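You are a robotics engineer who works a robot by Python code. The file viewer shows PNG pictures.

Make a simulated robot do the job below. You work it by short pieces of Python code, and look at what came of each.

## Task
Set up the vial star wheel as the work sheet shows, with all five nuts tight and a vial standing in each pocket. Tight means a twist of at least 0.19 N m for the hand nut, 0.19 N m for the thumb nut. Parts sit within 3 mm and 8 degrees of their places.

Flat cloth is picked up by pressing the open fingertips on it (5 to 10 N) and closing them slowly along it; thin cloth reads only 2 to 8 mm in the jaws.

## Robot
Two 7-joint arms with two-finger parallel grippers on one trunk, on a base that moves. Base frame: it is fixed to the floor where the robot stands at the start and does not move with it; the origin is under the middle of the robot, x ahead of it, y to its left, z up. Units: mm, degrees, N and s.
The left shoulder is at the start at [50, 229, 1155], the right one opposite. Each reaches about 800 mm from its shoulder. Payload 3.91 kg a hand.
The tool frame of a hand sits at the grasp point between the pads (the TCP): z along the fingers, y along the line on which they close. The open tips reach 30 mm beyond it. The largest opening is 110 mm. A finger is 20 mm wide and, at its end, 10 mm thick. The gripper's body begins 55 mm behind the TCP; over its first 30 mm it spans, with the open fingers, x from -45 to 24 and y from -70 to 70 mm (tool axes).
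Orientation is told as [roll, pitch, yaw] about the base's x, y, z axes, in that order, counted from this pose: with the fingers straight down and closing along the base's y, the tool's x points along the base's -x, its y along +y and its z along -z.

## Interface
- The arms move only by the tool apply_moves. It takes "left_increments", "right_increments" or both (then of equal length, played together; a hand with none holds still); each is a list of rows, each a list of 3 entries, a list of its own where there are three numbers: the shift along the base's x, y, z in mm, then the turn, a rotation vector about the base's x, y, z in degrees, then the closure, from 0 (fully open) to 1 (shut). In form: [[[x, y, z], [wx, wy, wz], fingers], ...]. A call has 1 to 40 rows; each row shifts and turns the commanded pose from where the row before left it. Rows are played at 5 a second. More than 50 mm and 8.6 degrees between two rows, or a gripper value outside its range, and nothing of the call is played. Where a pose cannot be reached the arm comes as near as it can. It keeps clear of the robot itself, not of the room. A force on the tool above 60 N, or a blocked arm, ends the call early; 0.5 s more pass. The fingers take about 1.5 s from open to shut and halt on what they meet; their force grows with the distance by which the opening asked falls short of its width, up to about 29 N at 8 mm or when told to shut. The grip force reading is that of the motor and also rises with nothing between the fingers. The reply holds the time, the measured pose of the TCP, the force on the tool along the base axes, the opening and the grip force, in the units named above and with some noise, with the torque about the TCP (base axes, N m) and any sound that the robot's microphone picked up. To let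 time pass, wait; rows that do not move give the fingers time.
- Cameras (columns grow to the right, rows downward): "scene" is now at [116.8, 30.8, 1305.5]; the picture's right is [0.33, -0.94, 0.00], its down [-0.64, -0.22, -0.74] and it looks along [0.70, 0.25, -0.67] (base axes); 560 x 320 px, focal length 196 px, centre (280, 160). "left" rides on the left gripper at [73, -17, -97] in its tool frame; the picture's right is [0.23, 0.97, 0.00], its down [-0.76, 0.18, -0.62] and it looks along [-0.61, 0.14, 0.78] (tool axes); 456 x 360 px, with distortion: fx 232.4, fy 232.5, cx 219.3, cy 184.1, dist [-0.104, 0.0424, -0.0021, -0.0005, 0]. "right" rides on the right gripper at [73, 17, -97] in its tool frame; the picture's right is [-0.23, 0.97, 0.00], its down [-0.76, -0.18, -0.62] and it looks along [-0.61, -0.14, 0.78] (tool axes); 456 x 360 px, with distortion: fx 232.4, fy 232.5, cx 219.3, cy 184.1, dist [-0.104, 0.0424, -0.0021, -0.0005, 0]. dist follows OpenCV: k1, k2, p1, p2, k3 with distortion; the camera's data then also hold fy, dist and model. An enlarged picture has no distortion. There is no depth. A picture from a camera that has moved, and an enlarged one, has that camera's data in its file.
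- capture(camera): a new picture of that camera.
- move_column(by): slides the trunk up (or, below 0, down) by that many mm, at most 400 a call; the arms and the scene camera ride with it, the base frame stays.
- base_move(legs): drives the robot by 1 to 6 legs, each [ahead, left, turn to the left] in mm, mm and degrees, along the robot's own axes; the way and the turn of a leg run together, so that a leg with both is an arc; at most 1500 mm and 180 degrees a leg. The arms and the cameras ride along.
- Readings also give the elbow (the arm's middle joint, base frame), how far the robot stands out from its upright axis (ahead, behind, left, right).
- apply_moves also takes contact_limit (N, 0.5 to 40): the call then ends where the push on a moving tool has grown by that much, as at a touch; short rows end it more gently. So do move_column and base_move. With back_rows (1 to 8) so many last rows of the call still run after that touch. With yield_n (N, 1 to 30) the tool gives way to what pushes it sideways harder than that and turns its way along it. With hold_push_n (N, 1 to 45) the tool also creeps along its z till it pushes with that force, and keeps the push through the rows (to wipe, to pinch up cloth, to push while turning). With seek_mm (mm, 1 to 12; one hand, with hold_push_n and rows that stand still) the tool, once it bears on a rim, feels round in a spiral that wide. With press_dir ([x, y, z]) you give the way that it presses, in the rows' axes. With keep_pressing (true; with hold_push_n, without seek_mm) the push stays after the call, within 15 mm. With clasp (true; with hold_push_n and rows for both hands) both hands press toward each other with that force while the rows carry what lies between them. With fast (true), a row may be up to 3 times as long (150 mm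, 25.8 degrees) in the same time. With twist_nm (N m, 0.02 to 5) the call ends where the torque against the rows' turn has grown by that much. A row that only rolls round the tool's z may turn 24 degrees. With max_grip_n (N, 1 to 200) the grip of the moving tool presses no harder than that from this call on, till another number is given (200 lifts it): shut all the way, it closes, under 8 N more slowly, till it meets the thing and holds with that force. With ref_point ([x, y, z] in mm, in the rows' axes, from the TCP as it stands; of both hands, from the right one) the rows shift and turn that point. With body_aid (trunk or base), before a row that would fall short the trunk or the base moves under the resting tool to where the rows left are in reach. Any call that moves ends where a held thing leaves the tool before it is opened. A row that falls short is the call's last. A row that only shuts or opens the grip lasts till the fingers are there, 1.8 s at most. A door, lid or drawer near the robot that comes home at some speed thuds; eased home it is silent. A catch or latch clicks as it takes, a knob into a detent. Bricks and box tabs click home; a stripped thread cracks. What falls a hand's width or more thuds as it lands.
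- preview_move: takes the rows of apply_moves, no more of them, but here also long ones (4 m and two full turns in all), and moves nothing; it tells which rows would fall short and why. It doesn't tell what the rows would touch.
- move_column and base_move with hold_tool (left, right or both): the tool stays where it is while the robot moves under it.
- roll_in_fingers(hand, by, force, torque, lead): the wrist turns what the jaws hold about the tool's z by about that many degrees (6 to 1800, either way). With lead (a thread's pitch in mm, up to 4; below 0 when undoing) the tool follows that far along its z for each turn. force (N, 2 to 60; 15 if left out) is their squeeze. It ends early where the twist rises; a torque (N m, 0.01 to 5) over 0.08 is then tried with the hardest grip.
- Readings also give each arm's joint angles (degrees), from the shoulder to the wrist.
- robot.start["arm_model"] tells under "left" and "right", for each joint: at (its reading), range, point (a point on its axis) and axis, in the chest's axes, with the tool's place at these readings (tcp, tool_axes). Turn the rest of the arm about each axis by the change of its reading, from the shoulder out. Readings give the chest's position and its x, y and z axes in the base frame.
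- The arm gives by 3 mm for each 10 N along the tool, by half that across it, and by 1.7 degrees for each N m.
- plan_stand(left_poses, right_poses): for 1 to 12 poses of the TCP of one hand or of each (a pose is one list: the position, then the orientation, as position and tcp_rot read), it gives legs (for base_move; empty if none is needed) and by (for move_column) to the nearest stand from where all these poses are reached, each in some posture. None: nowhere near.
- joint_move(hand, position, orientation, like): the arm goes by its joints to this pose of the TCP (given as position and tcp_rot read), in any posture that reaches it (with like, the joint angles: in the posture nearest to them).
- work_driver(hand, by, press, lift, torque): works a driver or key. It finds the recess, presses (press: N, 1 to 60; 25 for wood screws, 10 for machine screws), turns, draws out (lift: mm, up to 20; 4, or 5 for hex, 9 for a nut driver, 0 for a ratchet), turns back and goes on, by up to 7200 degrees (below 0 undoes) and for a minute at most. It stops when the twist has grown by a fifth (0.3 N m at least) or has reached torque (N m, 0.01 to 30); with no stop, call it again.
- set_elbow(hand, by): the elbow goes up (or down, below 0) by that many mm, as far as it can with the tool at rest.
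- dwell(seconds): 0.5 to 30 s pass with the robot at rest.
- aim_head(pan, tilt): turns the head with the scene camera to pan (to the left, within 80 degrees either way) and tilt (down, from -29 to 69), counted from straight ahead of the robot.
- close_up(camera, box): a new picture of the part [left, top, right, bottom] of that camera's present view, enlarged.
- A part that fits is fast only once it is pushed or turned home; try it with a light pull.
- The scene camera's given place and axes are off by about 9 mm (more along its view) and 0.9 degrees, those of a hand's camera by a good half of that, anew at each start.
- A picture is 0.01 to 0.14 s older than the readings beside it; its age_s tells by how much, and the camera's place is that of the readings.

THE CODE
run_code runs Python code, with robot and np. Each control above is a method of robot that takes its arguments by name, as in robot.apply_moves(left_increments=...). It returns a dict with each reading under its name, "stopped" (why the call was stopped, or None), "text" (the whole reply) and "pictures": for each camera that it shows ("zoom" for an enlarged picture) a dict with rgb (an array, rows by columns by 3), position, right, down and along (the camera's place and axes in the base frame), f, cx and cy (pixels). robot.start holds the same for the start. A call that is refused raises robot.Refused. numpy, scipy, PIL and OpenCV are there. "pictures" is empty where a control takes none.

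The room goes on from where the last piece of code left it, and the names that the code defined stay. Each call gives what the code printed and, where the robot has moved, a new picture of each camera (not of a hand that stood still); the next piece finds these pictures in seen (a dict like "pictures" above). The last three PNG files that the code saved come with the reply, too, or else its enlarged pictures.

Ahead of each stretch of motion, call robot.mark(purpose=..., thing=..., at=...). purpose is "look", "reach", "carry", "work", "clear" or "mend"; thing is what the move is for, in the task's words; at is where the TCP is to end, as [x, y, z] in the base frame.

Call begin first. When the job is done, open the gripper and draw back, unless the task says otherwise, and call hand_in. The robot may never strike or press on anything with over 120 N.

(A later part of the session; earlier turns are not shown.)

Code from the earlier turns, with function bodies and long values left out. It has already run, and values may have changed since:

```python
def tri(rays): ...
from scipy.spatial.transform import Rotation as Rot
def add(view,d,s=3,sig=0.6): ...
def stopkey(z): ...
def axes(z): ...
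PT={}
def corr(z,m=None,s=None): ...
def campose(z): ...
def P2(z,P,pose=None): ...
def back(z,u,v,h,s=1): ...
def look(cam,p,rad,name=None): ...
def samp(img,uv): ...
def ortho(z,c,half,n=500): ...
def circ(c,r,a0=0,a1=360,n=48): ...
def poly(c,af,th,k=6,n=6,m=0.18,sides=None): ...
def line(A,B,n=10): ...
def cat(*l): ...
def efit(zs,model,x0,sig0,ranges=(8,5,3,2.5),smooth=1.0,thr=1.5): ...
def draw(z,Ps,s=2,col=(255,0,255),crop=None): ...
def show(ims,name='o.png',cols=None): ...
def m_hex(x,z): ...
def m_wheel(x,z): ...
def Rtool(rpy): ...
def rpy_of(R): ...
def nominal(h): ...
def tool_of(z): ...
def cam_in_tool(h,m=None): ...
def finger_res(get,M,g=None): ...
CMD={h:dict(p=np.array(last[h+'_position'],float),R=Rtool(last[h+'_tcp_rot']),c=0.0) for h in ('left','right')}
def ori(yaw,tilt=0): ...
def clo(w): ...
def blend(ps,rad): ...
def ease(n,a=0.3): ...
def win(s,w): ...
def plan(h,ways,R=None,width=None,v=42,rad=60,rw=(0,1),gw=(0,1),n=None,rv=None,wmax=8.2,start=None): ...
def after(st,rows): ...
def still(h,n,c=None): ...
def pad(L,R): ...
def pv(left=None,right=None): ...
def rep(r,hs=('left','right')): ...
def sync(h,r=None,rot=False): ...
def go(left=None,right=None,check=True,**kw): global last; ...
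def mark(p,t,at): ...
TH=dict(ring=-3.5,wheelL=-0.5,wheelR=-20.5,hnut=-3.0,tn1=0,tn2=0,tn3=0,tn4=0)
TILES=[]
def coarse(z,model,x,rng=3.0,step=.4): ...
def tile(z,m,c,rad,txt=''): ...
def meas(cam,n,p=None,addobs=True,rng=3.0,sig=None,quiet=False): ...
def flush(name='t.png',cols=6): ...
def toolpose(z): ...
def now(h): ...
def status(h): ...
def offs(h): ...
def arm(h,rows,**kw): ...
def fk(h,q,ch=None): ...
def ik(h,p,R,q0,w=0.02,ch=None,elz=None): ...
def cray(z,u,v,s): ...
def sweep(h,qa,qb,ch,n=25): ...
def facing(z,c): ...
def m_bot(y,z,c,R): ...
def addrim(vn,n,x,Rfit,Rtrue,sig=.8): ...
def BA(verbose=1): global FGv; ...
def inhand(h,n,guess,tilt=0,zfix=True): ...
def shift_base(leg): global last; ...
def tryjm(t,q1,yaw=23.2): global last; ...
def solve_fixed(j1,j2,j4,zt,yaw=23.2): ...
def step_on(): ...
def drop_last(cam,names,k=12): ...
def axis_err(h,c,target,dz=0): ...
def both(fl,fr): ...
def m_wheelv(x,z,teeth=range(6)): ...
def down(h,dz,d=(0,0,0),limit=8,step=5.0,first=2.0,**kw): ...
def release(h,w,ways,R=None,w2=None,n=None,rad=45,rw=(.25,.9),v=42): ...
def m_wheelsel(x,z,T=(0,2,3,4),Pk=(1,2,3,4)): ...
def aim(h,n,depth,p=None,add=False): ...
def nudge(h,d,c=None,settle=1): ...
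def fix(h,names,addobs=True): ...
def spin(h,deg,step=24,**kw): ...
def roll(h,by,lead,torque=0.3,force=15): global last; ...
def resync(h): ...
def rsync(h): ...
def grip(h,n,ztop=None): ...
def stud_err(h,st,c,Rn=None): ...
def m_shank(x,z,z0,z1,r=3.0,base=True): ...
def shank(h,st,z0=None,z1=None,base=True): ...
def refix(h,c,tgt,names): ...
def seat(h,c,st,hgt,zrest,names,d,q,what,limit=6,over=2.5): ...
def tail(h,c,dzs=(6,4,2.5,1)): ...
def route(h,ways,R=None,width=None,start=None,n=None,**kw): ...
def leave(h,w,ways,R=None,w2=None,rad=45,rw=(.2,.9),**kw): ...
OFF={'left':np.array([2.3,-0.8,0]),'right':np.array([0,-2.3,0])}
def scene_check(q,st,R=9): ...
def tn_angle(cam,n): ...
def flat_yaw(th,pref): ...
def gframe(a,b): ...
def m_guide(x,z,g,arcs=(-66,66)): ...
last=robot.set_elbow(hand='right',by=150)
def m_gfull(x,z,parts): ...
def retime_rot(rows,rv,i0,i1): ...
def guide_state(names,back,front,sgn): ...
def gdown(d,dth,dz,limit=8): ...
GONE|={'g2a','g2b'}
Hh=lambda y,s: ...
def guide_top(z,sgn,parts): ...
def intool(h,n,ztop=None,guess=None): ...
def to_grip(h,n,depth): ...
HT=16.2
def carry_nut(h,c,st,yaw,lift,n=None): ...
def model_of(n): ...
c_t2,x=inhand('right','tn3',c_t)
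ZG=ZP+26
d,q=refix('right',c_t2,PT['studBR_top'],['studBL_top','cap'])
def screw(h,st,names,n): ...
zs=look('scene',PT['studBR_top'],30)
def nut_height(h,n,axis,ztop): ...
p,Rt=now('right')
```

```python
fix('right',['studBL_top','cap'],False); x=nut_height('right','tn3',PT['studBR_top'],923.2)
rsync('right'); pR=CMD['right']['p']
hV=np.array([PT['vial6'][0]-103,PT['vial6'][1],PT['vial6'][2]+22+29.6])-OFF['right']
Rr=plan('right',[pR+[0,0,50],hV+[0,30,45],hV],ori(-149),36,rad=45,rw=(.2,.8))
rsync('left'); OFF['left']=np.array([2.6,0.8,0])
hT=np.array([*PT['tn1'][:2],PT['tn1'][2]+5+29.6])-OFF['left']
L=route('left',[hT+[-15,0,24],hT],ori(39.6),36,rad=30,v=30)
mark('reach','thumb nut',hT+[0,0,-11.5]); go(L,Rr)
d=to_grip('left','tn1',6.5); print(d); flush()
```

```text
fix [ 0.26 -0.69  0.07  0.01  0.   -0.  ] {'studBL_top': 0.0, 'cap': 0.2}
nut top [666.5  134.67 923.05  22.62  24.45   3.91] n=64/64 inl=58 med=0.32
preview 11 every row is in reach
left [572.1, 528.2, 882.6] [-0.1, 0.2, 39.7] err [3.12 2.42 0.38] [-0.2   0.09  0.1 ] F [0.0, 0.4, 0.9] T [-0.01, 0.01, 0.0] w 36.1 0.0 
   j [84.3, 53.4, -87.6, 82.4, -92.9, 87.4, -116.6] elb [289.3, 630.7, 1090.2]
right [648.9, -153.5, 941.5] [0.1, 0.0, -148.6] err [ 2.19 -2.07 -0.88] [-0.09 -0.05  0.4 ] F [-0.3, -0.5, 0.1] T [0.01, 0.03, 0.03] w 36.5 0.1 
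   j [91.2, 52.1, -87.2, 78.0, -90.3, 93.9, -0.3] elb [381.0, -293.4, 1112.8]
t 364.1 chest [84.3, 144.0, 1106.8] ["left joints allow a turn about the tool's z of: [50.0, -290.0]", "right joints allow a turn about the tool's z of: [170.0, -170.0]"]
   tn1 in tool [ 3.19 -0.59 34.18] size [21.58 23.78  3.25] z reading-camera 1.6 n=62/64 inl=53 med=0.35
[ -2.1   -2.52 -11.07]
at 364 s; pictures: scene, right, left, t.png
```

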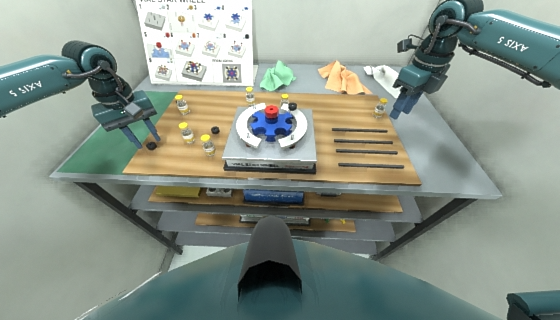

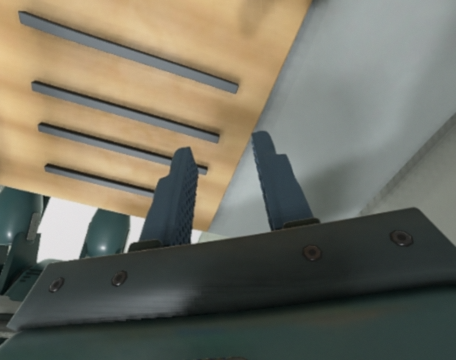

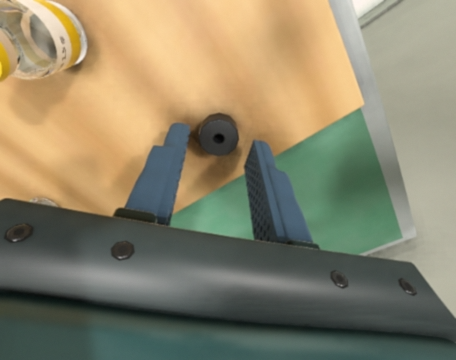

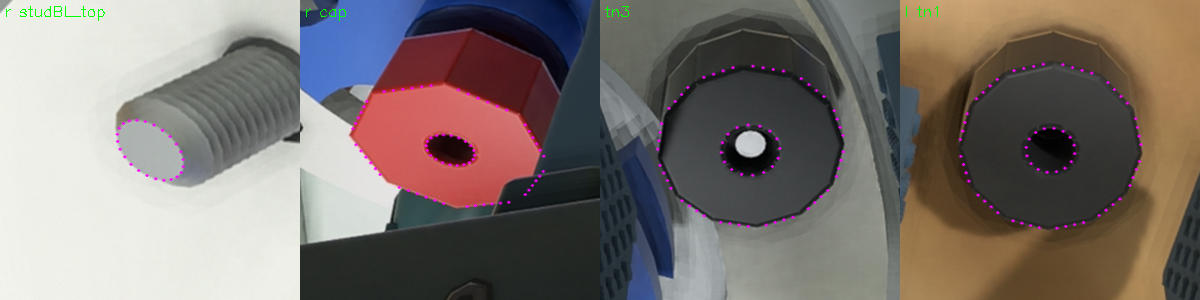

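```python
def intool(h,n,ztop=None,guess=None,size=None):
    """top centre of part n in tool axes; depth from camera pose, reading and (nuts) known size"""
    ztop=PT[n][2] if ztop is None else ztop; p,Rt=now(h)
    x=meas(h,n,p=None if guess is None else [*guess[:2],ztop],addobs=False,quiet=True); o,_=campose(meas.z); H=o[2]-ztop
    est=[0,last[h+'_position'][2]-p[2]]
    if n.startswith('tn'): est.append(H*(24.15/x[4]-1))
    dzz=np.mean(est); P=o+(x[:3]-o)*(H+dzz)/H; c=Rt.T@(P-p)
    print('  ',n,'in tool',c,'fit',x[3:],'dz',np.array(est),efit.info); intool.x=x; return c,Rt
def lower_on(h,n,depth,w):
    d=to_grip(h,n,depth); dth=0.
    if n.startswith('tn'): dth=(intool.x[3]+15-rpy_of(now(h)[1])[2]+15)%30-15; TH[n]=intool.x[3]
    mark('reach','thumb nut' if n.startswith('tn') else 'vial',CMD[h]['p']+d)
    c=clo(w); arm(h,[[[float(d[0]),float(d[1]),float(d[2]*.35)],[0,0,float(np.clip(dth,-8,8))],c],[[0,0,float(d[2]*.35)],[0,0,0],c],[[0,0,float(d[2]*.2)],[0,0,0],c],[[0,0,float(d[2]*.1)],[0,0,0],c],[[0,0,0],[0,0,0],c]],check=False)
    d=to_grip(h,n,depth); print('left over',d); return d
TH['tn1']=21.6
d=lower_on('left','tn1',6.5,33); flush()
```

```text
tn1 in tool [ 3.03 -0.57 34.54] fit [21.01 23.79  3.26] dz [0.   1.62 1.88] n=62/64 inl=54 med=0.37
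left [568.9, 526.0, 871.9] [-0.1, 0.2, 36.2] err [1.91 2.62 1.12] [-0.2   0.1   0.33] F [-1.0, -0.8, 0.0] T [0.02, 0.02, 0.0] w 33.1 0.1 
   j [83.0, 53.6, -87.9, 83.3, -93.5, 86.0, -119.3] elb [289.0, 634.6, 1084.5]
t 365.2 chest [84.3, 144.0, 1106.8] ["left joints allow a turn about the tool's z of: [50.0, -290.0]"]
   tn1 in tool [-1.49 -0.11 23.67] fit [20.7  24.1   3.28] dz [0.   1.03 0.25] n=64/64 inl=49 med=0.51
left over [ 1.27  0.79 -0.58]
at 365 s; pictures: scene, left, t.png
```

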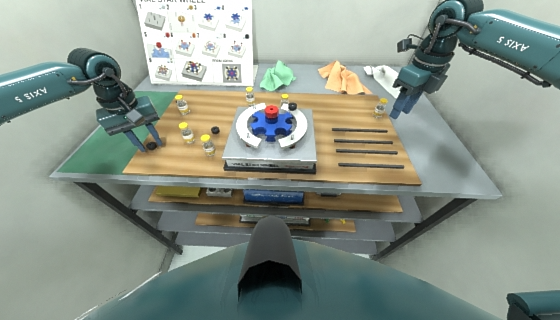

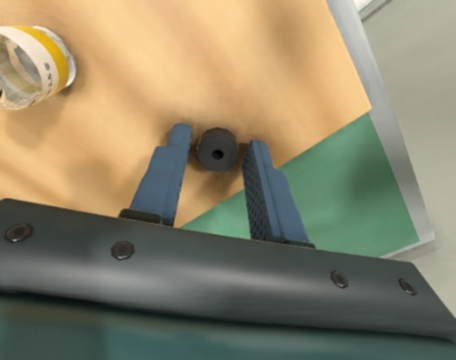

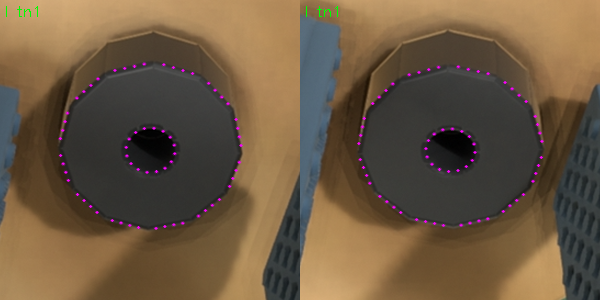

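```python
def fine_grip(h,n,depth,d,w=32):
    if np.linalg.norm(d[:2])>0.45 or abs(d[2])>1:
        mark('reach','thumb nut',CMD[h]['p']+d); nudge(h,d*[.85,.85,1],clo(w),settle=0)
        d=to_grip(h,n,depth); print('left over',d)
        if np.linalg.norm(d[:2])>0.9: return None
    arm(h,still(h,1,1.0),check=False); c,Rt=intool(h,n); GONE.add(n); return c
c_t=fine_grip('left','tn1',6.5,d); flush()
if c_t is not None:
    L,hv=carry_nut('left',c_t,'studFL_top',lambda y:112,1000,n=18)
    mark('carry','thumb nut',hv); arm('left',L)
```

```text
left [571.1, 525.7, 872.0] [0.0, 0.2, 35.8] err [3.04 1.65 1.8 ] [-0.12  0.16 -0.07] F [0.1, -0.7, 0.6] T [0.02, 0.02, 0.05] w 32.1 0.1 
   j [83.0, 53.4, -87.9, 83.0, -93.5, 86.0, -119.9] elb [290.4, 631.7, 1083.8]
t 366.1 chest [84.3, 144.0, 1106.8] ["left joints allow a turn about the tool's z of: [50.0, -290.0]"]
   tn1 in tool [-1.08  0.71 24.15] fit [21.17 24.06  3.3 ] dz [0.   0.56 0.43] n=60/64 inl=48 med=0.45
left over [ 0.46  1.2  -1.06]
at 366 s; pictures: scene, t.png
```

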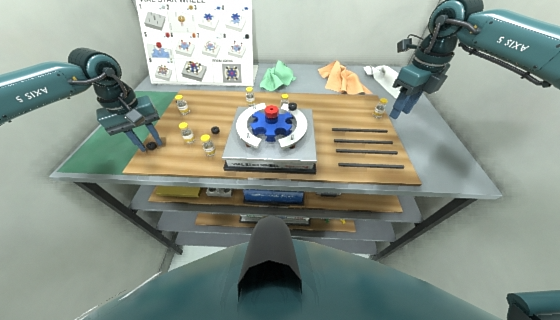

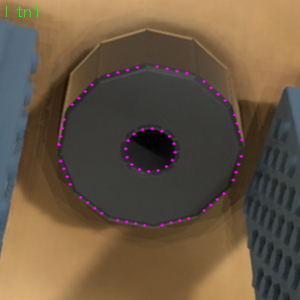

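```python
d=np.array([0.5,0.9,-1.0])
arm('left',[[[float(a) for a in d],[0,0,0],clo(31)],[[0,0,0],[0,0,0],1.0]],check=False)
c_t,Rt=intool('left','tn1'); GONE.add('tn1'); flush()
L,hv=carry_nut('left',c_t,'studFL_top',lambda y:112,1000,n=18)
mark('carry','thumb nut',hv); arm('left',L)
```

```text
left [571.1, 528.0, 869.9] [0.0, 0.1, 35.8] err [2.54 3.05 0.7 ] [-0.06  0.08 -0.07] F [0.1, -0.1, 1.8] T [-0.01, -0.05, -0.01] w 22.8 29.3 
   j [82.9, 53.4, -87.9, 82.6, -93.6, 85.9, -120.3] elb [290.4, 631.7, 1083.8]
t 366.7 chest [84.2, 144.0, 1106.8] ["left joints allow a turn about the tool's z of: [50.0, -290.0]"]
   tn1 in tool [ 0.28  0.13 23.04] fit [21.08 23.88  3.28] dz [ 0.   -0.48  1.28] n=61/64 inl=44 med=0.54
rows 23 max turn 8.000004568792619 turn 112 e [2.74 1.69 0.  ]
preview 23 every row is in reach
left [547.8, 244.8, 966.3] [0.0, -0.2, 148.0] err [ 2.24  3.42 -0.23] [0.11 0.17 0.24] F [-0.4, 0.1, -0.8] T [0.0, -0.02, 0.0] w 22.8 29.3 
   j [95.5, 22.3, -88.3, 90.6, -84.8, 94.0, 31.3] elb [396.0, 500.1, 1133.8]
t 371.4 chest [85.0, 144.3, 1105.0] ["left joints allow a turn about the tool's z of: [200.0, -140.0]"]
at 371 s; pictures: scene, left, t.png
```

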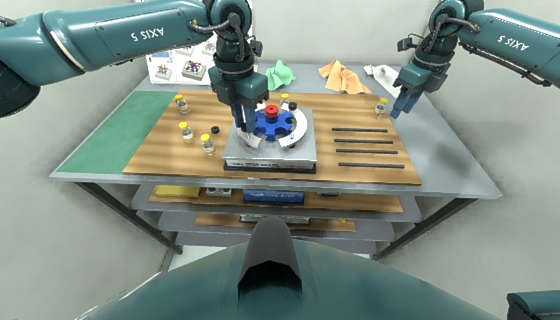

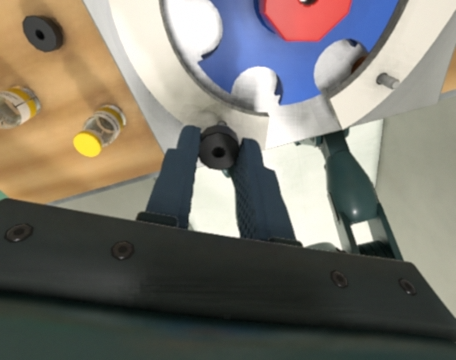

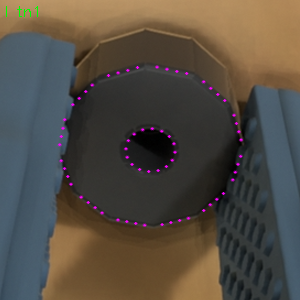

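```python
TH['tn2']=4.3; NL=['studFR_top','tn2','vial1']
fix('left',NL,False)
TH['tn1']=last['left_tcp_rot'][2]+15; c_t2,x=inhand('left','tn1',c_t)
y=shank('left','studFL_top',z0=ZG+1,z1=ZG+4,base=False)
d,q=axis_err('left',c_t2,PT['studFL_top']); flush(cols=6)
```

```text
fix [-0.16 -0.3  -0.64  0.01 -0.01  0.01] {'studFR_top': 0.0, 'tn2': 0.2, 'vial1': 0.3}
left tn1 [548.16 244.67 943.18 163.96  23.96   3.64] d [-0.31 -0.02] n=55/64 inl=36 med=0.53
   in tool [ 0.03  0.31 23.04]
shank [548.55 242.41   3.27] d [ 0.09 -0.4 ] n=17/24 inl=17 med=0.45
part [548.16 244.67 943.18] target [548.47 242.81 921.29] shift [ 0.3  -1.86] tool rpy [ -0.03  -0.09 148.  ]
at 371 s; pictures: t.png
```

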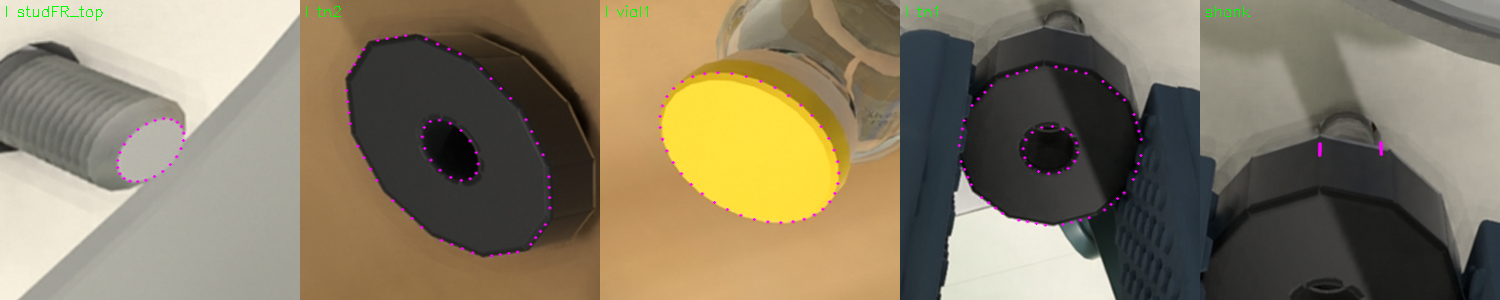

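```python
c_t2=(c_t+c_t2)/2
mark('carry','thumb nut',CMD['left']['p']+d+[0,0,-15])
down('left',q[2]-HT-PT['studFL_top'][2]+12,d*.85,limit=4,step=2.5,first=1.0)
d,q=refix('left',c_t2,PT['studFL_top'],NL); print('bottom below tip',PT['studFL_top'][2]-(q[2]-HT))
```

```text
preview 9 every row is in reach
STOPPED: stopped in row 6 (left hand): the force on the tool changed by as much as was asked; the commanded pose now lies on the row's line, as far along as the tool got
left [548.7, 241.2, 959.1] [-0.1, -0.2, 148.0] err [ 2.88  1.4  10.26] [0.19 0.12 0.24] F [-0.8, -0.5, 1.0] T [0.03, 0.01, 0.0] w 22.8 29.0 
   j [94.9, 21.8, -88.6, 90.3, -85.3, 93.4, 31.4] elb [395.8, 500.1, 1132.1]
t 373.1 chest [84.9, 144.3, 1105.0] ["left joints allow a turn about the tool's z of: [200.0, -140.0]", "stopped in row 6 (left hand): the force on the tool changed by as much as was asked; the commanded pose now lies on the row's line, as far along as the tool got"]
went 7.2 of 17.7
fix [-0.32 -0.55 -1.03 -0.    0.01 -0.02] {'studFR_top': 0.2, 'tn2': 0.2, 'vial1': 0.4}
part [549.24 241.41 936.92] target [548.47 242.81 921.29] shift [-0.77  1.4 ] tool rpy [ -0.07  -0.09 147.98]
bottom below tip 0.5734163707775224
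at 373 s; pictures: scene, left, 1232_zoom.png, 1234_zoom.png, 1236_zoom.png
```

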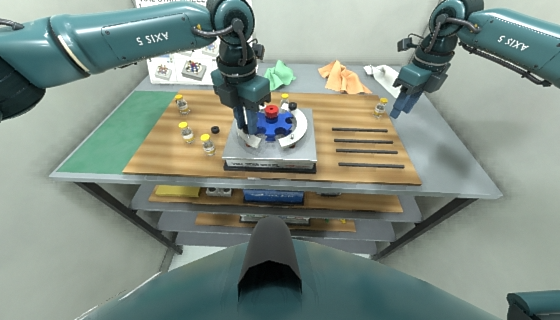

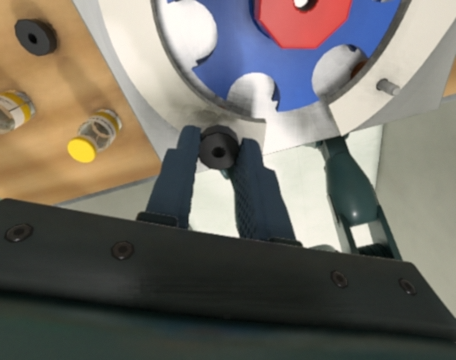

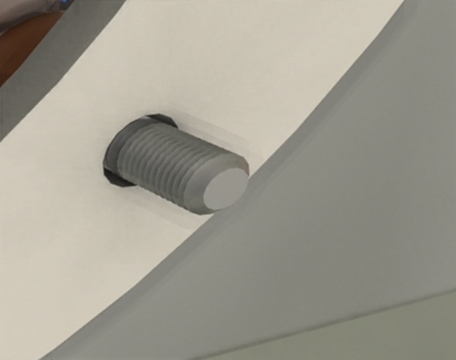

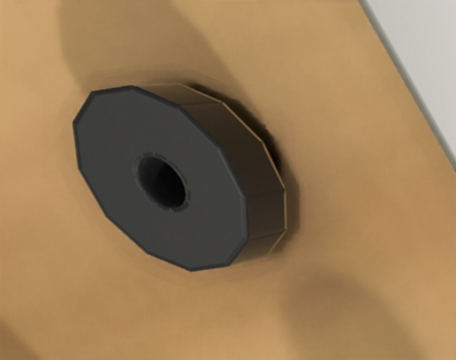

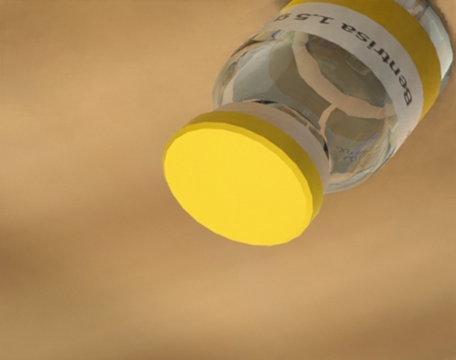

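```python
mark('carry','thumb nut',CMD['left']['p']+d+[0,0,-10])
down('left',12,d*.8,limit=4.5,step=2.0,first=0.01)
d,q=refix('left',c_t2,PT['studFL_top'],NL); print('bottom below tip',PT['studFL_top'][2]-(q[2]-HT))
zs=look('scene',PT['studFL_top'],30); show([draw(zs,[],2)],'a.png')
```

```text
preview 7 every row is in reach
STOPPED: stopped in row 7 (left hand): the force on the tool changed by as much as was asked; the commanded pose now lies on the row's line, as far along as the tool got
left [547.4, 242.6, 949.8] [0.0, -0.1, 148.0] err [2.2  1.68 2.7 ] [0.05 0.08 0.24] F [0.5, -0.3, -0.3] T [-0.04, 0.0, 0.02] w 21.9 29.0 
   j [94.0, 22.2, -89.1, 91.0, -86.2, 92.5, 31.6] elb [399.2, 502.4, 1126.2]
t 375.4 chest [85.0, 144.3, 1105.0] ["left joints allow a turn about the tool's z of: [200.0, -140.0]", "stopped in row 7 (left hand): the force on the tool changed by as much as was asked; the commanded pose now lies on the row's line, as far along as the tool got"]
went 9.3 of 12.0
fix [ 0.79  0.   -0.42  0.02 -0.01  0.06] {'studFR_top': 0.2, 'tn2': 0.3, 'vial1': 0.1}
part [548.03 242.77 927.  ] target [548.47 242.81 921.29] shift [0.44 0.04] tool rpy [ -0.03  -0.17 147.95]
bottom below tip 10.492845882663573
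at 375 s; pictures: scene, left, a.png
```

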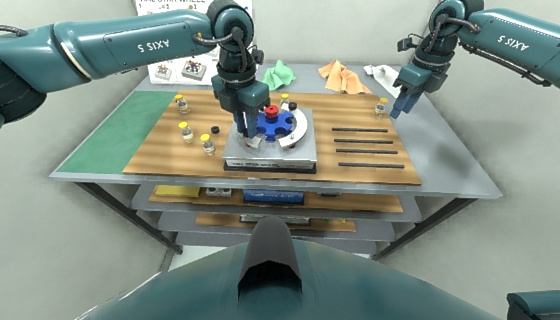

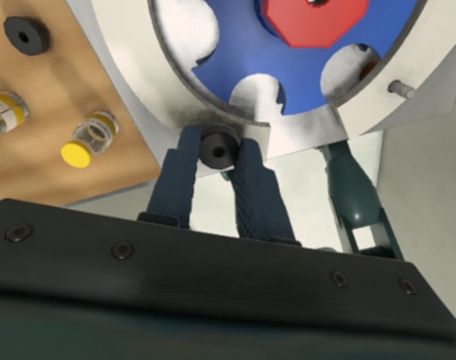

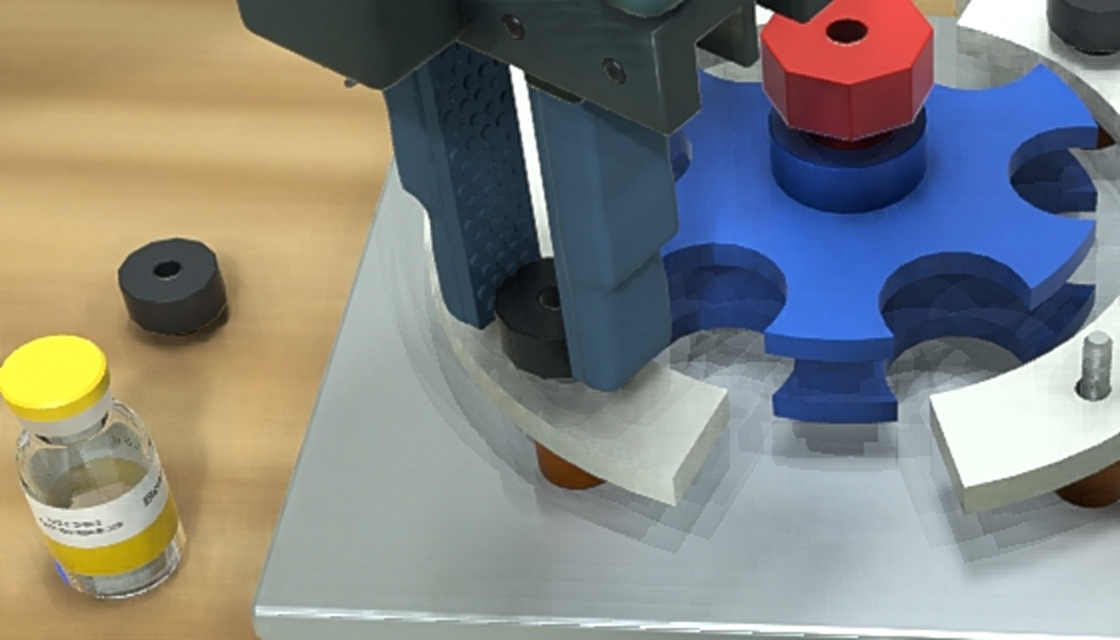

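```python
x=nut_height('left','tn1',PT['studFL_top'],927.2); c3,x=inhand('left','tn1',c_t2); p,Rt=now('left'); print('tips',p+Rt@[0,0,29.6]); flush()
z=look('left',x[:3],20); show([draw(z,[],2)],'a.png')
```

```text
nut top [548.46 242.78 926.94  21.06  24.42   3.91] n=58/64 inl=47 med=0.26
left tn1 [548.05 242.61 927.   165.16  23.97   3.64] d [ 0.02 -0.16] n=56/64 inl=37 med=0.68
   in tool [ 0.25  0.34 23.04]
tips [548.   243.05 920.44]
at 375 s; pictures: t.png, a.png
```

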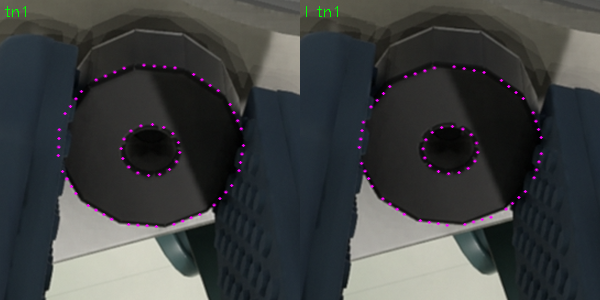

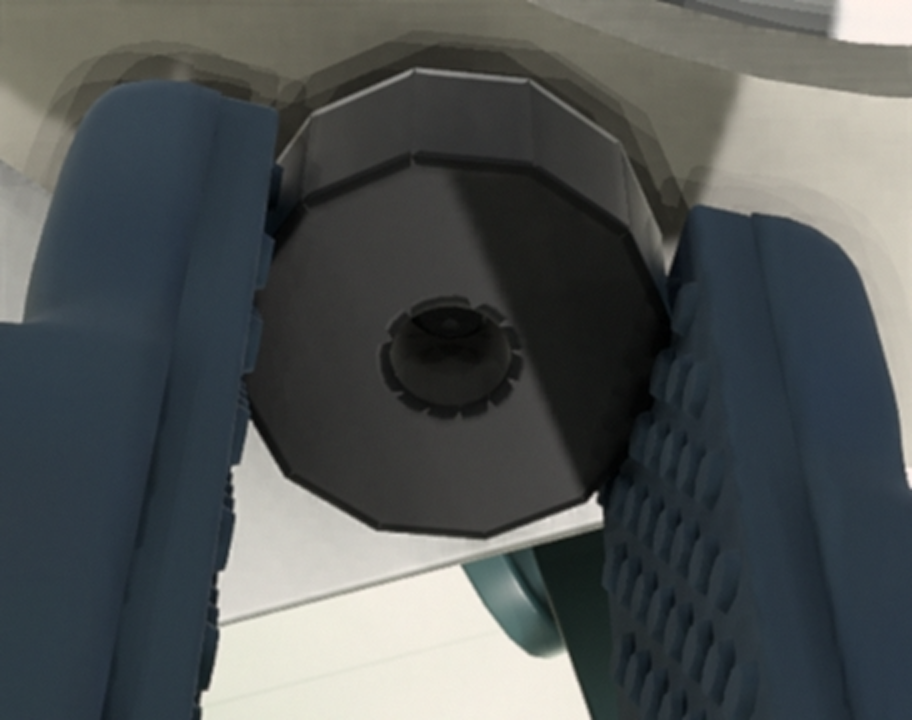

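```python
screw('left','studFL_top',None,'tn1')
def check_nut(h,n,st,names,z0=923.5):
    fix(h,names,False); TILES.clear(); x=nut_height(h,n,PT[st],z0); p,Rt=now(h); t=p+Rt@[0,0,29.6]; print('tips',t,'off axis',t[:2]-PT[st][:2]); return x,t
x,t=check_nut('left','tn1','studFL_top',['studFR_top','studBL_top','tn2','vial1','cap','vial2']); flush()
```

```text
preview 9 every row is in reach
left [548.2, 242.2, 950.0] [-0.1, -0.6, -48.6] err [3.   1.28 0.2 ] [-0.52 -0.32  0.24] F [3.8, -3.5, 3.2] T [-0.17, 0.02, 0.03] w 21.9 29.0 
   j [91.1, 22.4, -85.4, 91.3, -89.0, 94.4, -164.8] elb [397.7, 501.5, 1112.3]
t 377.8 chest [85.1, 144.0, 1105.0] ["left joints allow a turn about the tool's z of: [0.0, -340.0]"]
left [549.1, 242.2, 948.7] [-0.5, 0.0, -29.1] err [3.9  1.28 0.  ] [-0.44  0.24  0.  ] F [0.7, -0.1, 0.2] T [-0.01, 0.0, 0.02] w 35.4 0.1 
   j [87.6, 21.9, -81.2, 90.8, -91.7, 97.7, -145.8] elb [397.8, 500.5, 1096.3]
t 440.2 chest [85.0, 144.3, 1105.0] ['fingers rolled: 1060.0', 'strokes: 7']
took 62.39999999999998 [('stopped', None), ('fingers rolled', 1060.0), ('strokes', 7)]
skip studBL_top n=0/24 inl=0 med=nan
skip cap n=29/68 inl=18 med=0.44
skip vial2 n=0/40 inl=0 med=nan
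fix [-0.21 -0.37  0.21  0.01 -0.02  0.02] {'studFR_top': 0.1, 'tn2': 0.4, 'vial1': 0.3}
nut top [548.45 242.8  923.6   23.73  24.27   3.96] n=64/64 inl=62 med=0.28
tips [548.67 242.72 917.86] off axis [ 0.2  -0.09]
at 440 s; pictures: scene, left, t.png
```

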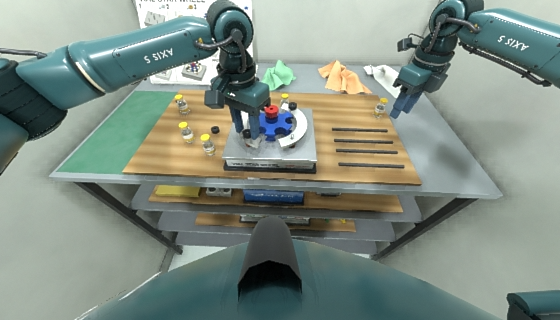

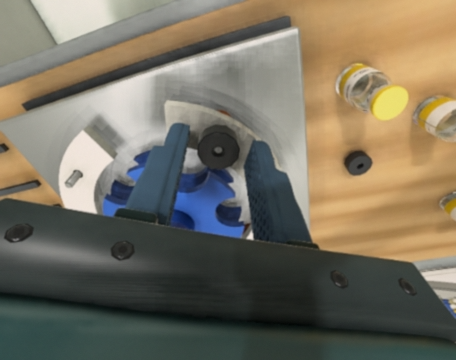

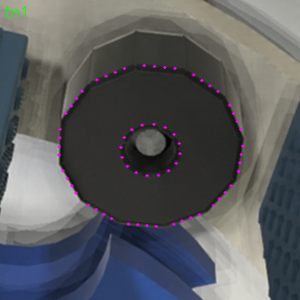

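```python
mark('work','thumb nut',CMD['left']['p'])
r=roll('left',720,1.0,torque=0.28)
x,t=check_nut('left','tn1','studFL_top',['studFR_top','studBL_top','tn2','vial1','cap','vial2'],923.1); flush()
```

```text
STOPPED: the twist at the wrist rose to the torque asked for
left [549.4, 242.0, 948.2] [-0.2, 0.3, -13.0] err [4.2  1.08 0.  ] [-0.13  0.34  0.  ] F [0.3, -0.9, -0.4] T [0.01, 0.0, 0.03] w 36.3 0.1 
   j [87.4, 21.6, -80.9, 90.6, -92.1, 98.2, -129.6] elb [402.0, 500.9, 1095.0]
t 473.7 chest [85.0, 144.3, 1105.0] ['fingers rolled: 340.0', 'strokes: 4', 'stopped: the twist at the wrist rose to the torque asked for']
took 33.5 [('stopped', 'the twist at the wrist rose to the torque asked for'), ('fingers rolled', 340.0), ('strokes', 4)]
skip studBL_top n=0/24 inl=0 med=nan
skip cap n=40/68 inl=27 med=0.56
fix [ 0.27  0.11 -0.19 -0.02 -0.02  0.02] {'studFR_top': 0.2, 'tn2': 0.8, 'vial1': 0.7, 'vial2': 0.8}
nut top [548.46 242.66 923.01  -6.22  24.25   3.94] n=64/64 inl=61 med=0.28
tips [548.97 242.57 917.29] off axis [ 0.51 -0.24]
at 474 s; pictures: scene, left, t.png
```

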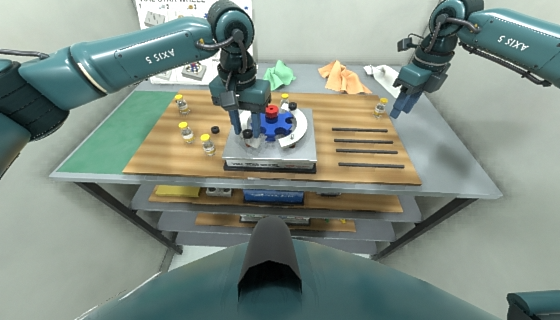

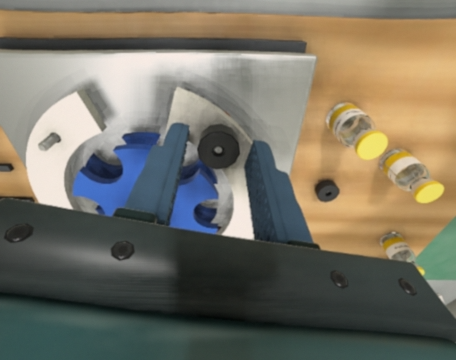

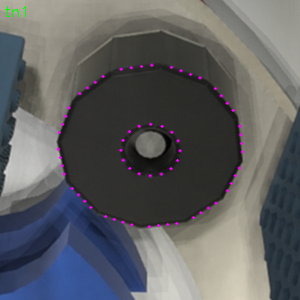

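```python
def go_pick_nut(h,n,yaw,lift,OFFv):
    rsync(h); p0=CMD[h]['p']; g=np.array([*PT[n][:2],PT[n][2]-6.5+29.6+1])-OFFv
    y0=rpy_of(CMD[h]['R'])[2]; Rg=ori(yaw); rv=Rot.from_matrix(Rg@CMD[h]['R'].T).as_rotvec(degrees=True)
    k=max(11,int(np.linalg.norm(rv)/8)+5)
    rows=route(h,[np.r_[p0[:2],lift],np.r_[g[:2],lift-15],g],None,36,rad=40,n=k)
    rows=retime_rot(rows,rv,2,k-1); mark('reach','thumb nut',g); arm(h,rows)
    d=to_grip(h,n,6.5); print('left over',d); return d
def close_on(h,n,d):
    dth=(intool.x[3]+15-rpy_of(now(h)[1])[2]+15)%30-15
    arm(h,[[[float(a) for a in d],[0,0,float(dth)],clo(31)],[[0,0,0],[0,0,0],clo(31)]],check=False)
    d2=to_grip(h,n,6.5); Rt=now(h)[1]; ex=(Rt.T@d2)[0]; print('left over',d2,'along the pads',ex)
    rows=[[[0,0,0],[0,0,0],1.0]]
    if abs(ex)>0.7 or abs(d2[2])>1.0: rows=[[[float(a) for a in d2*.8],[0,0,0],clo(29)]]+rows
    arm(h,rows,check=False); c,Rt=intool(h,n); GONE.add(n); return c
OFF['left']=np.array([3.0,1.8,0.5])
d=go_pick_nut('left','tn2',49.3,985,OFF['left']); flush()
```

```text
preview 17 every row is in reach
Traceback (most recent call last):
  File "code110", line 17, in <module>
    d=go_pick_nut('left','tn2',49.3,985,OFF['left']); flush()
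  File "code110", line 7, in go_pick_nut
    rows=retime_rot(rows,rv,2,k-1); mark('reach','thumb nut',g); arm(h,rows)
                                                                 ~~~^^^^^^^^
  File "code24", line 5, in arm
    def arm(h,rows,**kw): return go(**{h:rows},**kw)
                                 ~~^^^^^^^^^^^^^^^^^
  File "code20", line 62, in go
    r=robot.apply_moves(**kw); last=r
Refused: row 5 steps farther than a row can; nothing moved
at 474 s; pictures: scene
```

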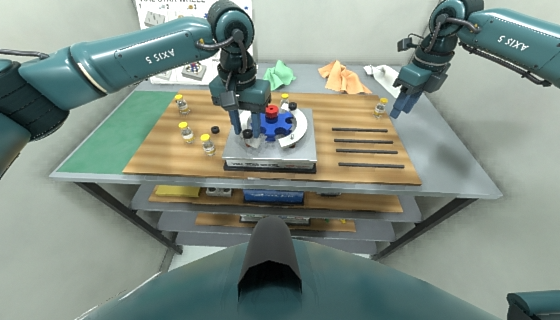

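```python
def flow(h,ways,Rg,width=None,rad=40,start=None,i0=2,end=1,v=42,gw=(.2,.8)):
    """route with the turn spread over its time; as few rows as the limits allow"""
    st=start or CMD[h]; rv=Rot.from_matrix(Rg@st['R'].T).as_rotvec(degrees=True)
    for k in range(6,35):
        rows=retime_rot(route(h,ways,None,width,start=start,rad=rad,n=k,gw=gw),rv,i0,k-end)
        if max(np.linalg.norm(r[0]) for r in rows)<=v and max(np.linalg.norm(r[1]) for r in rows)<=8.3: return rows
    raise RuntimeError('too long')
def go_pick_nut(h,n,yaw,lift,OFFv):
    rsync(h); p0=CMD[h]['p']; g=np.array([*PT[n][:2],PT[n][2]-6.5+29.6+1])-OFFv
    rows=flow(h,[np.r_[p0[:2],lift],np.r_[g[:2],lift-15],g],ori(yaw),36); mark('reach','thumb nut',g); arm(h,rows)
    d=to_grip(h,n,6.5); print('left over',d); return d
d=go_pick_nut('left','tn2',49.3,985,OFF['left']); flush()
```

```text
preview 18 every row is in reach
left [645.0, 364.7, 869.4] [0.1, -0.2, 49.0] err [ 3.82  1.98 -1.85] [ 0.22 -0.06 -0.3 ] F [-0.4, 0.9, 0.0] T [0.01, 0.0, -0.01] w 36.3 0.0 
   j [81.2, 25.5, -83.1, 66.0, -98.7, 89.7, -96.2] elb [385.6, 518.1, 1062.0]
t 477.6 chest [84.9, 144.3, 1105.0] ["left joints allow a turn about the tool's z of: [70.0, -270.0]"]
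   tn2 in tool [ 0.77  0.81 21.91] fit [ 3.35 24.24  3.41] dz [ 0.   -0.46 -0.45] n=63/64 inl=51 med=0.27
left over [-1.12 -0.06  1.19]
at 478 s; pictures: scene, left, t.png
```

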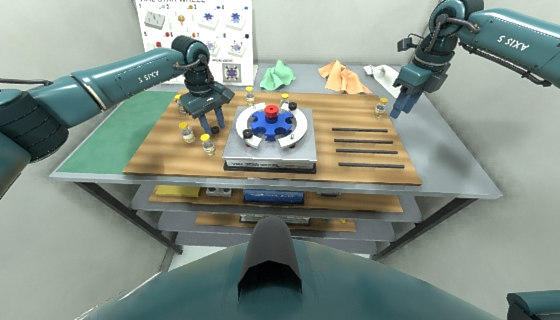

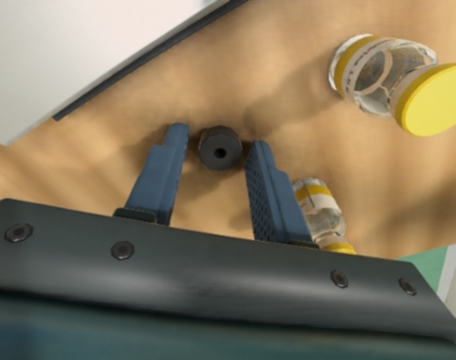

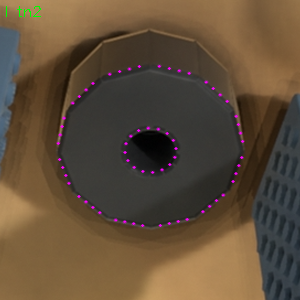

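```python
def close_on(h,n,d,g=0.7):
    dth=(intool.x[3]+15-rpy_of(now(h)[1])[2]+15)%30-15; TH[n]=intool.x[3]
    mark('reach','thumb nut',CMD[h]['p']+d)
    arm(h,[[[float(d[0]*g),float(d[1]*g),float(d[2])],[0,0,float(dth)],clo(31)],[[0,0,0],[0,0,0],1.0]],check=False)
    c,Rt=intool(h,n); GONE.add(n); return c
def carry_nut(h,c,st,turn,lift,e):
    rsync(h); y0=rpy_of(CMD[h]['R'])[2]; Rg=ori(y0+turn)
    hv=PT[st]+[0,0,5.5+HT]-Rg@c-e; p0=CMD[h]['p']
    rows=flow(h,[np.r_[p0[:2],lift],np.r_[hv[:2],lift],hv],Rg,rad=40,end=0)
    mark('carry','thumb nut',hv); arm(h,rows)
c_t=close_on('left','tn2',d); flush()
carry_nut('left',c_t,'studFR_top',100,1003,np.array([2.8,1.6,0]))
```

```text
left [643.0, 364.5, 869.3] [0.0, -0.2, 48.6] err [ 2.6   1.82 -3.14] [ 0.15 -0.13  0.  ] F [0.4, 0.4, 0.4] T [-0.01, -0.02, 0.0] w 23.8 29.6 
   j [81.3, 25.7, -83.0, 66.4, -98.6, 89.8, -96.5] elb [385.6, 519.3, 1065.7]
t 478.3 chest [85.0, 144.3, 1105.0] ["left joints allow a turn about the tool's z of: [70.0, -270.0]"]
   tn2 in tool [-0.65  0.24 23.23] fit [ 3.1  23.72  3.35] dz [ 0.   -1.32  2.09] n=57/64 inl=45 med=0.45
preview 22 every row is in reach
left [549.6, 135.6, 963.6] [-0.1, 0.1, 148.3] err [ 4.17  1.68 -2.64] [ 0.03 -0.14 -0.25] F [-0.3, -0.5, 0.2] T [-0.04, 0.01, 0.02] w 23.8 29.3 
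   j [92.8, 3.9, -84.2, 77.8, -88.8, 96.4, 37.2] elb [422.4, 407.6, 1120.6]
t 482.9 chest [84.4, 145.4, 1104.6] ["left joints allow a turn about the tool's z of: [210.0, -130.0]"]
at 483 s; pictures: scene, left, t.png
```

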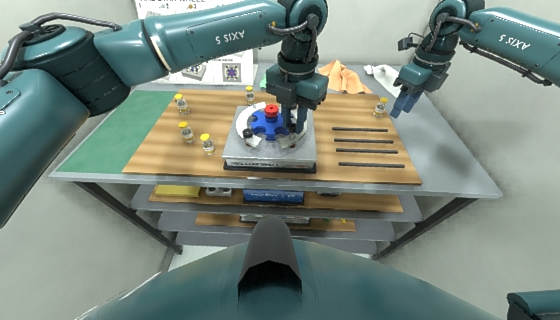

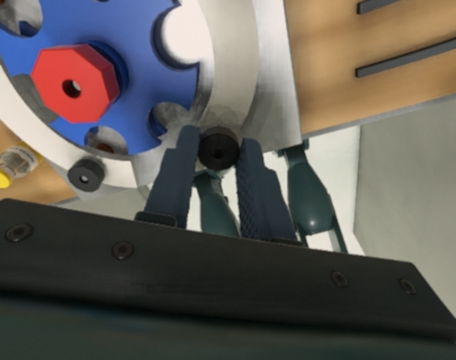

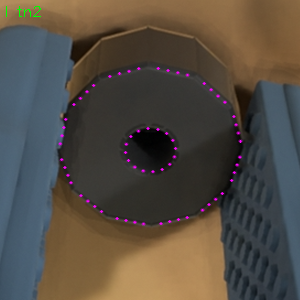

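```python
PT['tnFL']=np.array([*PT['studFL_top'][:2],923.0]); TH['tnFL']=23.8
PT['tnBR']=np.array([*PT['studBR_top'][:2],923.0]); TH['tnBR']=22.6
NL=['cap','tnFL']
fix('left',NL,False)
TH['tn2']=last['left_tcp_rot'][2]+15; c_t2,x=inhand('left','tn2',c_t); c_t2=(c_t+c_t2)/2
d,q=axis_err('left',c_t2,PT['studFR_top'])
def scene_nut(q,st):
    z=look('scene',q-[0,0,10],25)
    a=efit(z,lambda x,z:m_shank([x[0],x[1]],z,ZG+1.5,ZG+7,3.0,False),PT[st][:2],[.3,1],ranges=(3,2)); i1=efit.info
    TILES.append(tile(z,cat(m_shank(a,z,ZG+1.5,ZG+7,3.0,False),circ(q,12.2,n=24),circ(q,3.3,n=12)),q-[0,0,12],24,'scene')); print('scene stud',a,i1)
scene_nut(q,'studFR_top'); flush()
```

```text
fix [-0.16  0.29 -0.5   0.    0.02 -0.01] {'cap': 0.7, 'tnFL': 0.7}
left tn2 [548.97 136.11 941.71 162.59  24.41   3.36] d [0.37 0.01] n=63/64 inl=58 med=0.32
   in tool [-0.35  0.03 23.23]
part [548.79 136.1  941.71] target [547.55 135.65 921.31] shift [-1.24 -0.45] tool rpy [ -0.05   0.25 148.3 ]
scene stud [547.57 135.64] n=24/24 inl=21 med=0.26
at 483 s; pictures: t.png
```

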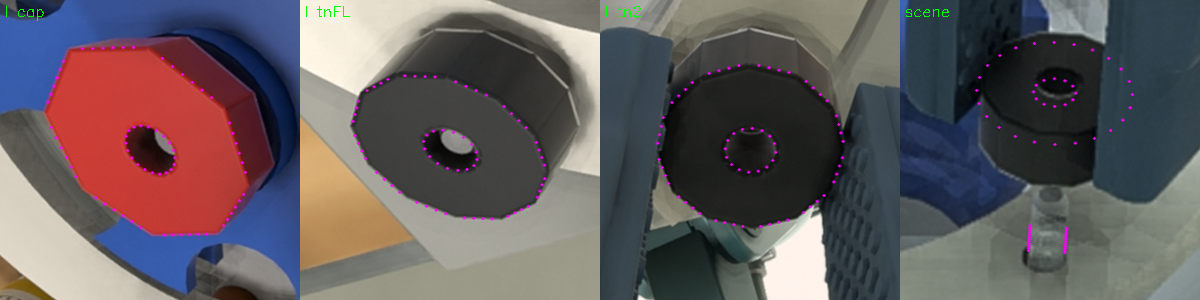

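```python
def two_views(h,n,c,sn):
    fix('scene',sn,False); p,Rt=now(h); q=p+Rt@c
    xh=meas(h,n,p=q,addobs=False,quiet=True); oh,_=campose(meas.z)
    z=look('scene',q,20); os_,_=campose(z); m=lambda x,z:circ(x,3.45,n=24)
    xs=coarse(z,m,q,3,.3); xs=efit(z,m,xs,[2,2,.001],ranges=(3,2)); TILES.append(tile(z,m(xs,z),xs,14,'scene'))
    u=lambda v:v/np.linalg.norm(v); P,e=tri([(oh,u(xh[:3]-oh)),(os_,u(xs-os_))]); print('triangulated',P,e,'by hand alone',q,efit.info); return P
P=two_views('left','tn2',c_t2,['cap','tnFL','tnBR','studBL_top','vial1']); flush(cols=7)
```

```text
skip tnBR n=25/64 inl=19 med=0.34
fix [-0.03 -0.07  0.27 -0.01 -0.01 -0.01] {'cap': 1.7, 'tnFL': 0.8, 'studBL_top': 0.5, 'vial1': 0.6}
triangulated [549.83 135.63 943.29] [0.2, 0.2] by hand alone [548.79 136.1  941.71] n=24/24 inl=22 med=0.37
at 483 s; pictures: none, as the robot has not moved
```

```python
p,Rt=now('left'); c_t2=Rt.T@(P-p)*.85+c_t2*.15; print(c_t2); TILES.clear()
def set_nut(h,c,st,names):
    d,q=axis_err(h,c,PT[st]); mark('carry','thumb nut',CMD[h]['p']+d+[0,0,927.2-q[2]])
    if np.linalg.norm(d)>0.8:
        nudge(h,d*.65+[0,0,min(0,PT[st][2]+1.8+HT-q[2])],settle=0); d,q=refix(h,c,PT[st],names)
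    if np.linalg.norm(d)>1.8: print('still off'); return d,q
    down(h,q[2]-HT-PT[st][2]+12.5,d*.8 if np.linalg.norm(d)>.3 else (0,0,0),limit=4.5,step=2.5,first=0.3)
    d,q=refix(h,c,PT[st],names); print('bottom below tip',PT[st][2]-(q[2]-HT)); return d,q
d,q=set_nut('left',c_t2,'studFR_top',NL)
zs=look('scene',PT['studFR_top'],30); show([draw(zs,[],2)],'a.png')
```

```text
[ 0.47  0.01 21.89]
part [549.68 135.7  943.06] target [547.55 135.65 921.31] shift [-2.13 -0.05] tool rpy [ -0.05   0.25 148.3 ]
left [546.2, 136.6, 962.2] [0.0, 0.3, 148.1] err [ 2.16  2.72 -0.29] [-0.16 -0.26 -0.45] F [-0.1, -0.6, 0.2] T [0.0, 0.02, -0.01] w 23.8 28.7 
   j [92.4, 4.2, -84.4, 78.6, -89.0, 96.0, 37.5] elb [422.2, 407.6, 1119.7]
t 483.5 chest [84.4, 145.5, 1104.6] ["left joints allow a turn about the tool's z of: [210.0, -130.0]"]
fix [-0.32 -0.64 -0.71  0.02  0.02 -0.01] {'cap': 0.9, 'tnFL': 0.9}
part [547.7  136.32 938.86] target [547.55 135.65 921.31] shift [-0.16 -0.67] tool rpy [ -0.14   0.22 148.24]
preview 8 every row is in reach
STOPPED: stopped in row 8 (left hand): the force on the tool changed by as much as was asked; the commanded pose now lies on the row's line, as far along as the tool got
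left [547.6, 135.1, 950.1] [0.0, 0.1, 148.2] err [3.68 1.75 1.45] [-0.05 -0.09 -0.35] F [-0.4, 0.6, 0.5] T [0.02, -0.01, 0.01] w 23.8 28.5 
   j [91.4, 4.1, -85.2, 78.6, -89.8, 95.1, 37.5] elb [420.3, 409.8, 1114.8]
t 485.5 chest [84.3, 145.4, 1104.5] ["left joints allow a turn about the tool's z of: [210.0, -130.0]", "stopped in row 8 (left hand): the force on the tool changed by as much as was asked; the commanded pose now lies on the row's line, as far along as the tool got"]
went 12.1 of 13.8
fix [-0.12 -0.01  0.71  0.02  0.03 -0.  ] {'cap': 0.9, 'tnFL': 1.0}
part [547.95 135.69 927.19] target [547.55 135.65 921.31] shift [-0.4  -0.03] tool rpy [ -0.15  -0.06 148.25]
bottom below tip 10.323012714161337
at 486 s; pictures: scene, left, a.png
```

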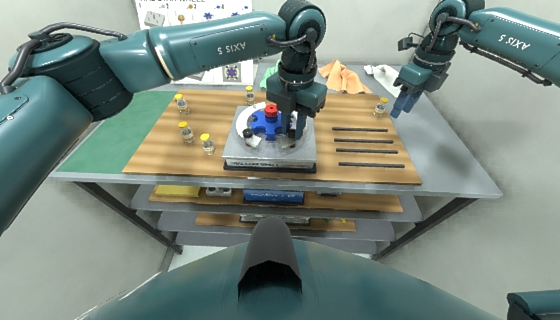

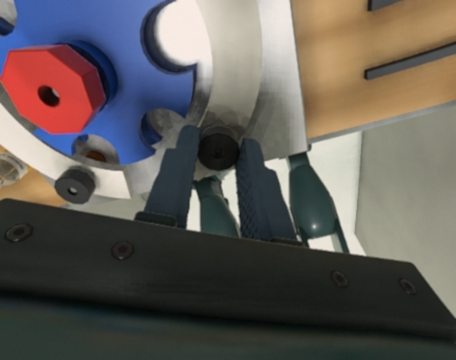

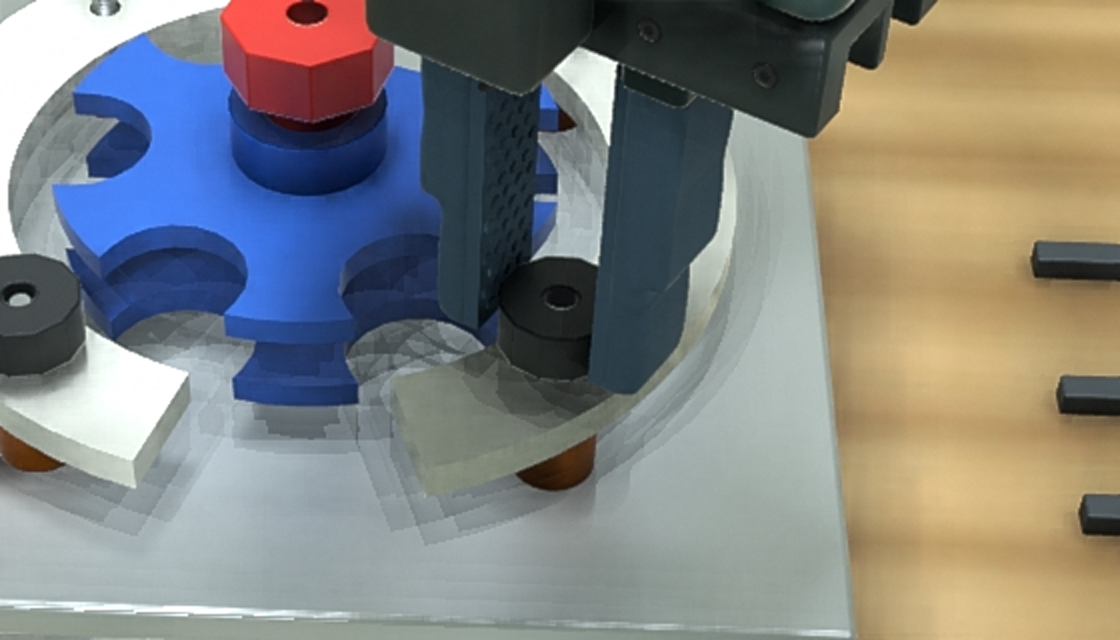

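```python
import inspect
h='left'
mark('work','thumb nut',CMD[h]['p']+[0,0,-4])
spin(h,192,hold_push_n=3.5,twist_nm=0.1); CMD[h]['p'][2]=last[h+'_position'][2]
print(last['stopped'])
x,t=check_nut(h,'tn2','studFR_top',['cap','tnFL','tnBR','studBL_top'],926.5)
flush()
```

```text
preview 8 every row is in reach
left [547.3, 135.9, 949.7] [-0.2, 0.0, -43.9] err [ 3.38  2.55 -0.4 ] [-0.14  0.14 -0.45] F [0.2, 0.5, 2.9] T [0.02, 0.01, 0.07] w 23.8 28.7 
   j [91.3, 4.1, -85.3, 78.3, -89.5, 94.9, -154.9] elb [420.3, 409.8, 1114.8]
t 487.9 chest [84.2, 145.4, 1104.6] ["left joints allow a turn about the tool's z of: [10.0, -320.0]"]
None
skip tnBR n=8/64 inl=5 med=0.65
fix [-0.05 -1.    0.46 -0.01  0.03 -0.2 ] {'cap': 1.3, 'tnFL': 1.3, 'studBL_top': 0.4}
nut top [547.53 135.64 926.62  30.2   24.33   3.36] n=64/64 inl=61 med=0.28
tips [547.68 135.58 919.41] off axis [ 0.13 -0.07]
at 488 s; pictures: scene, left, t.png
```

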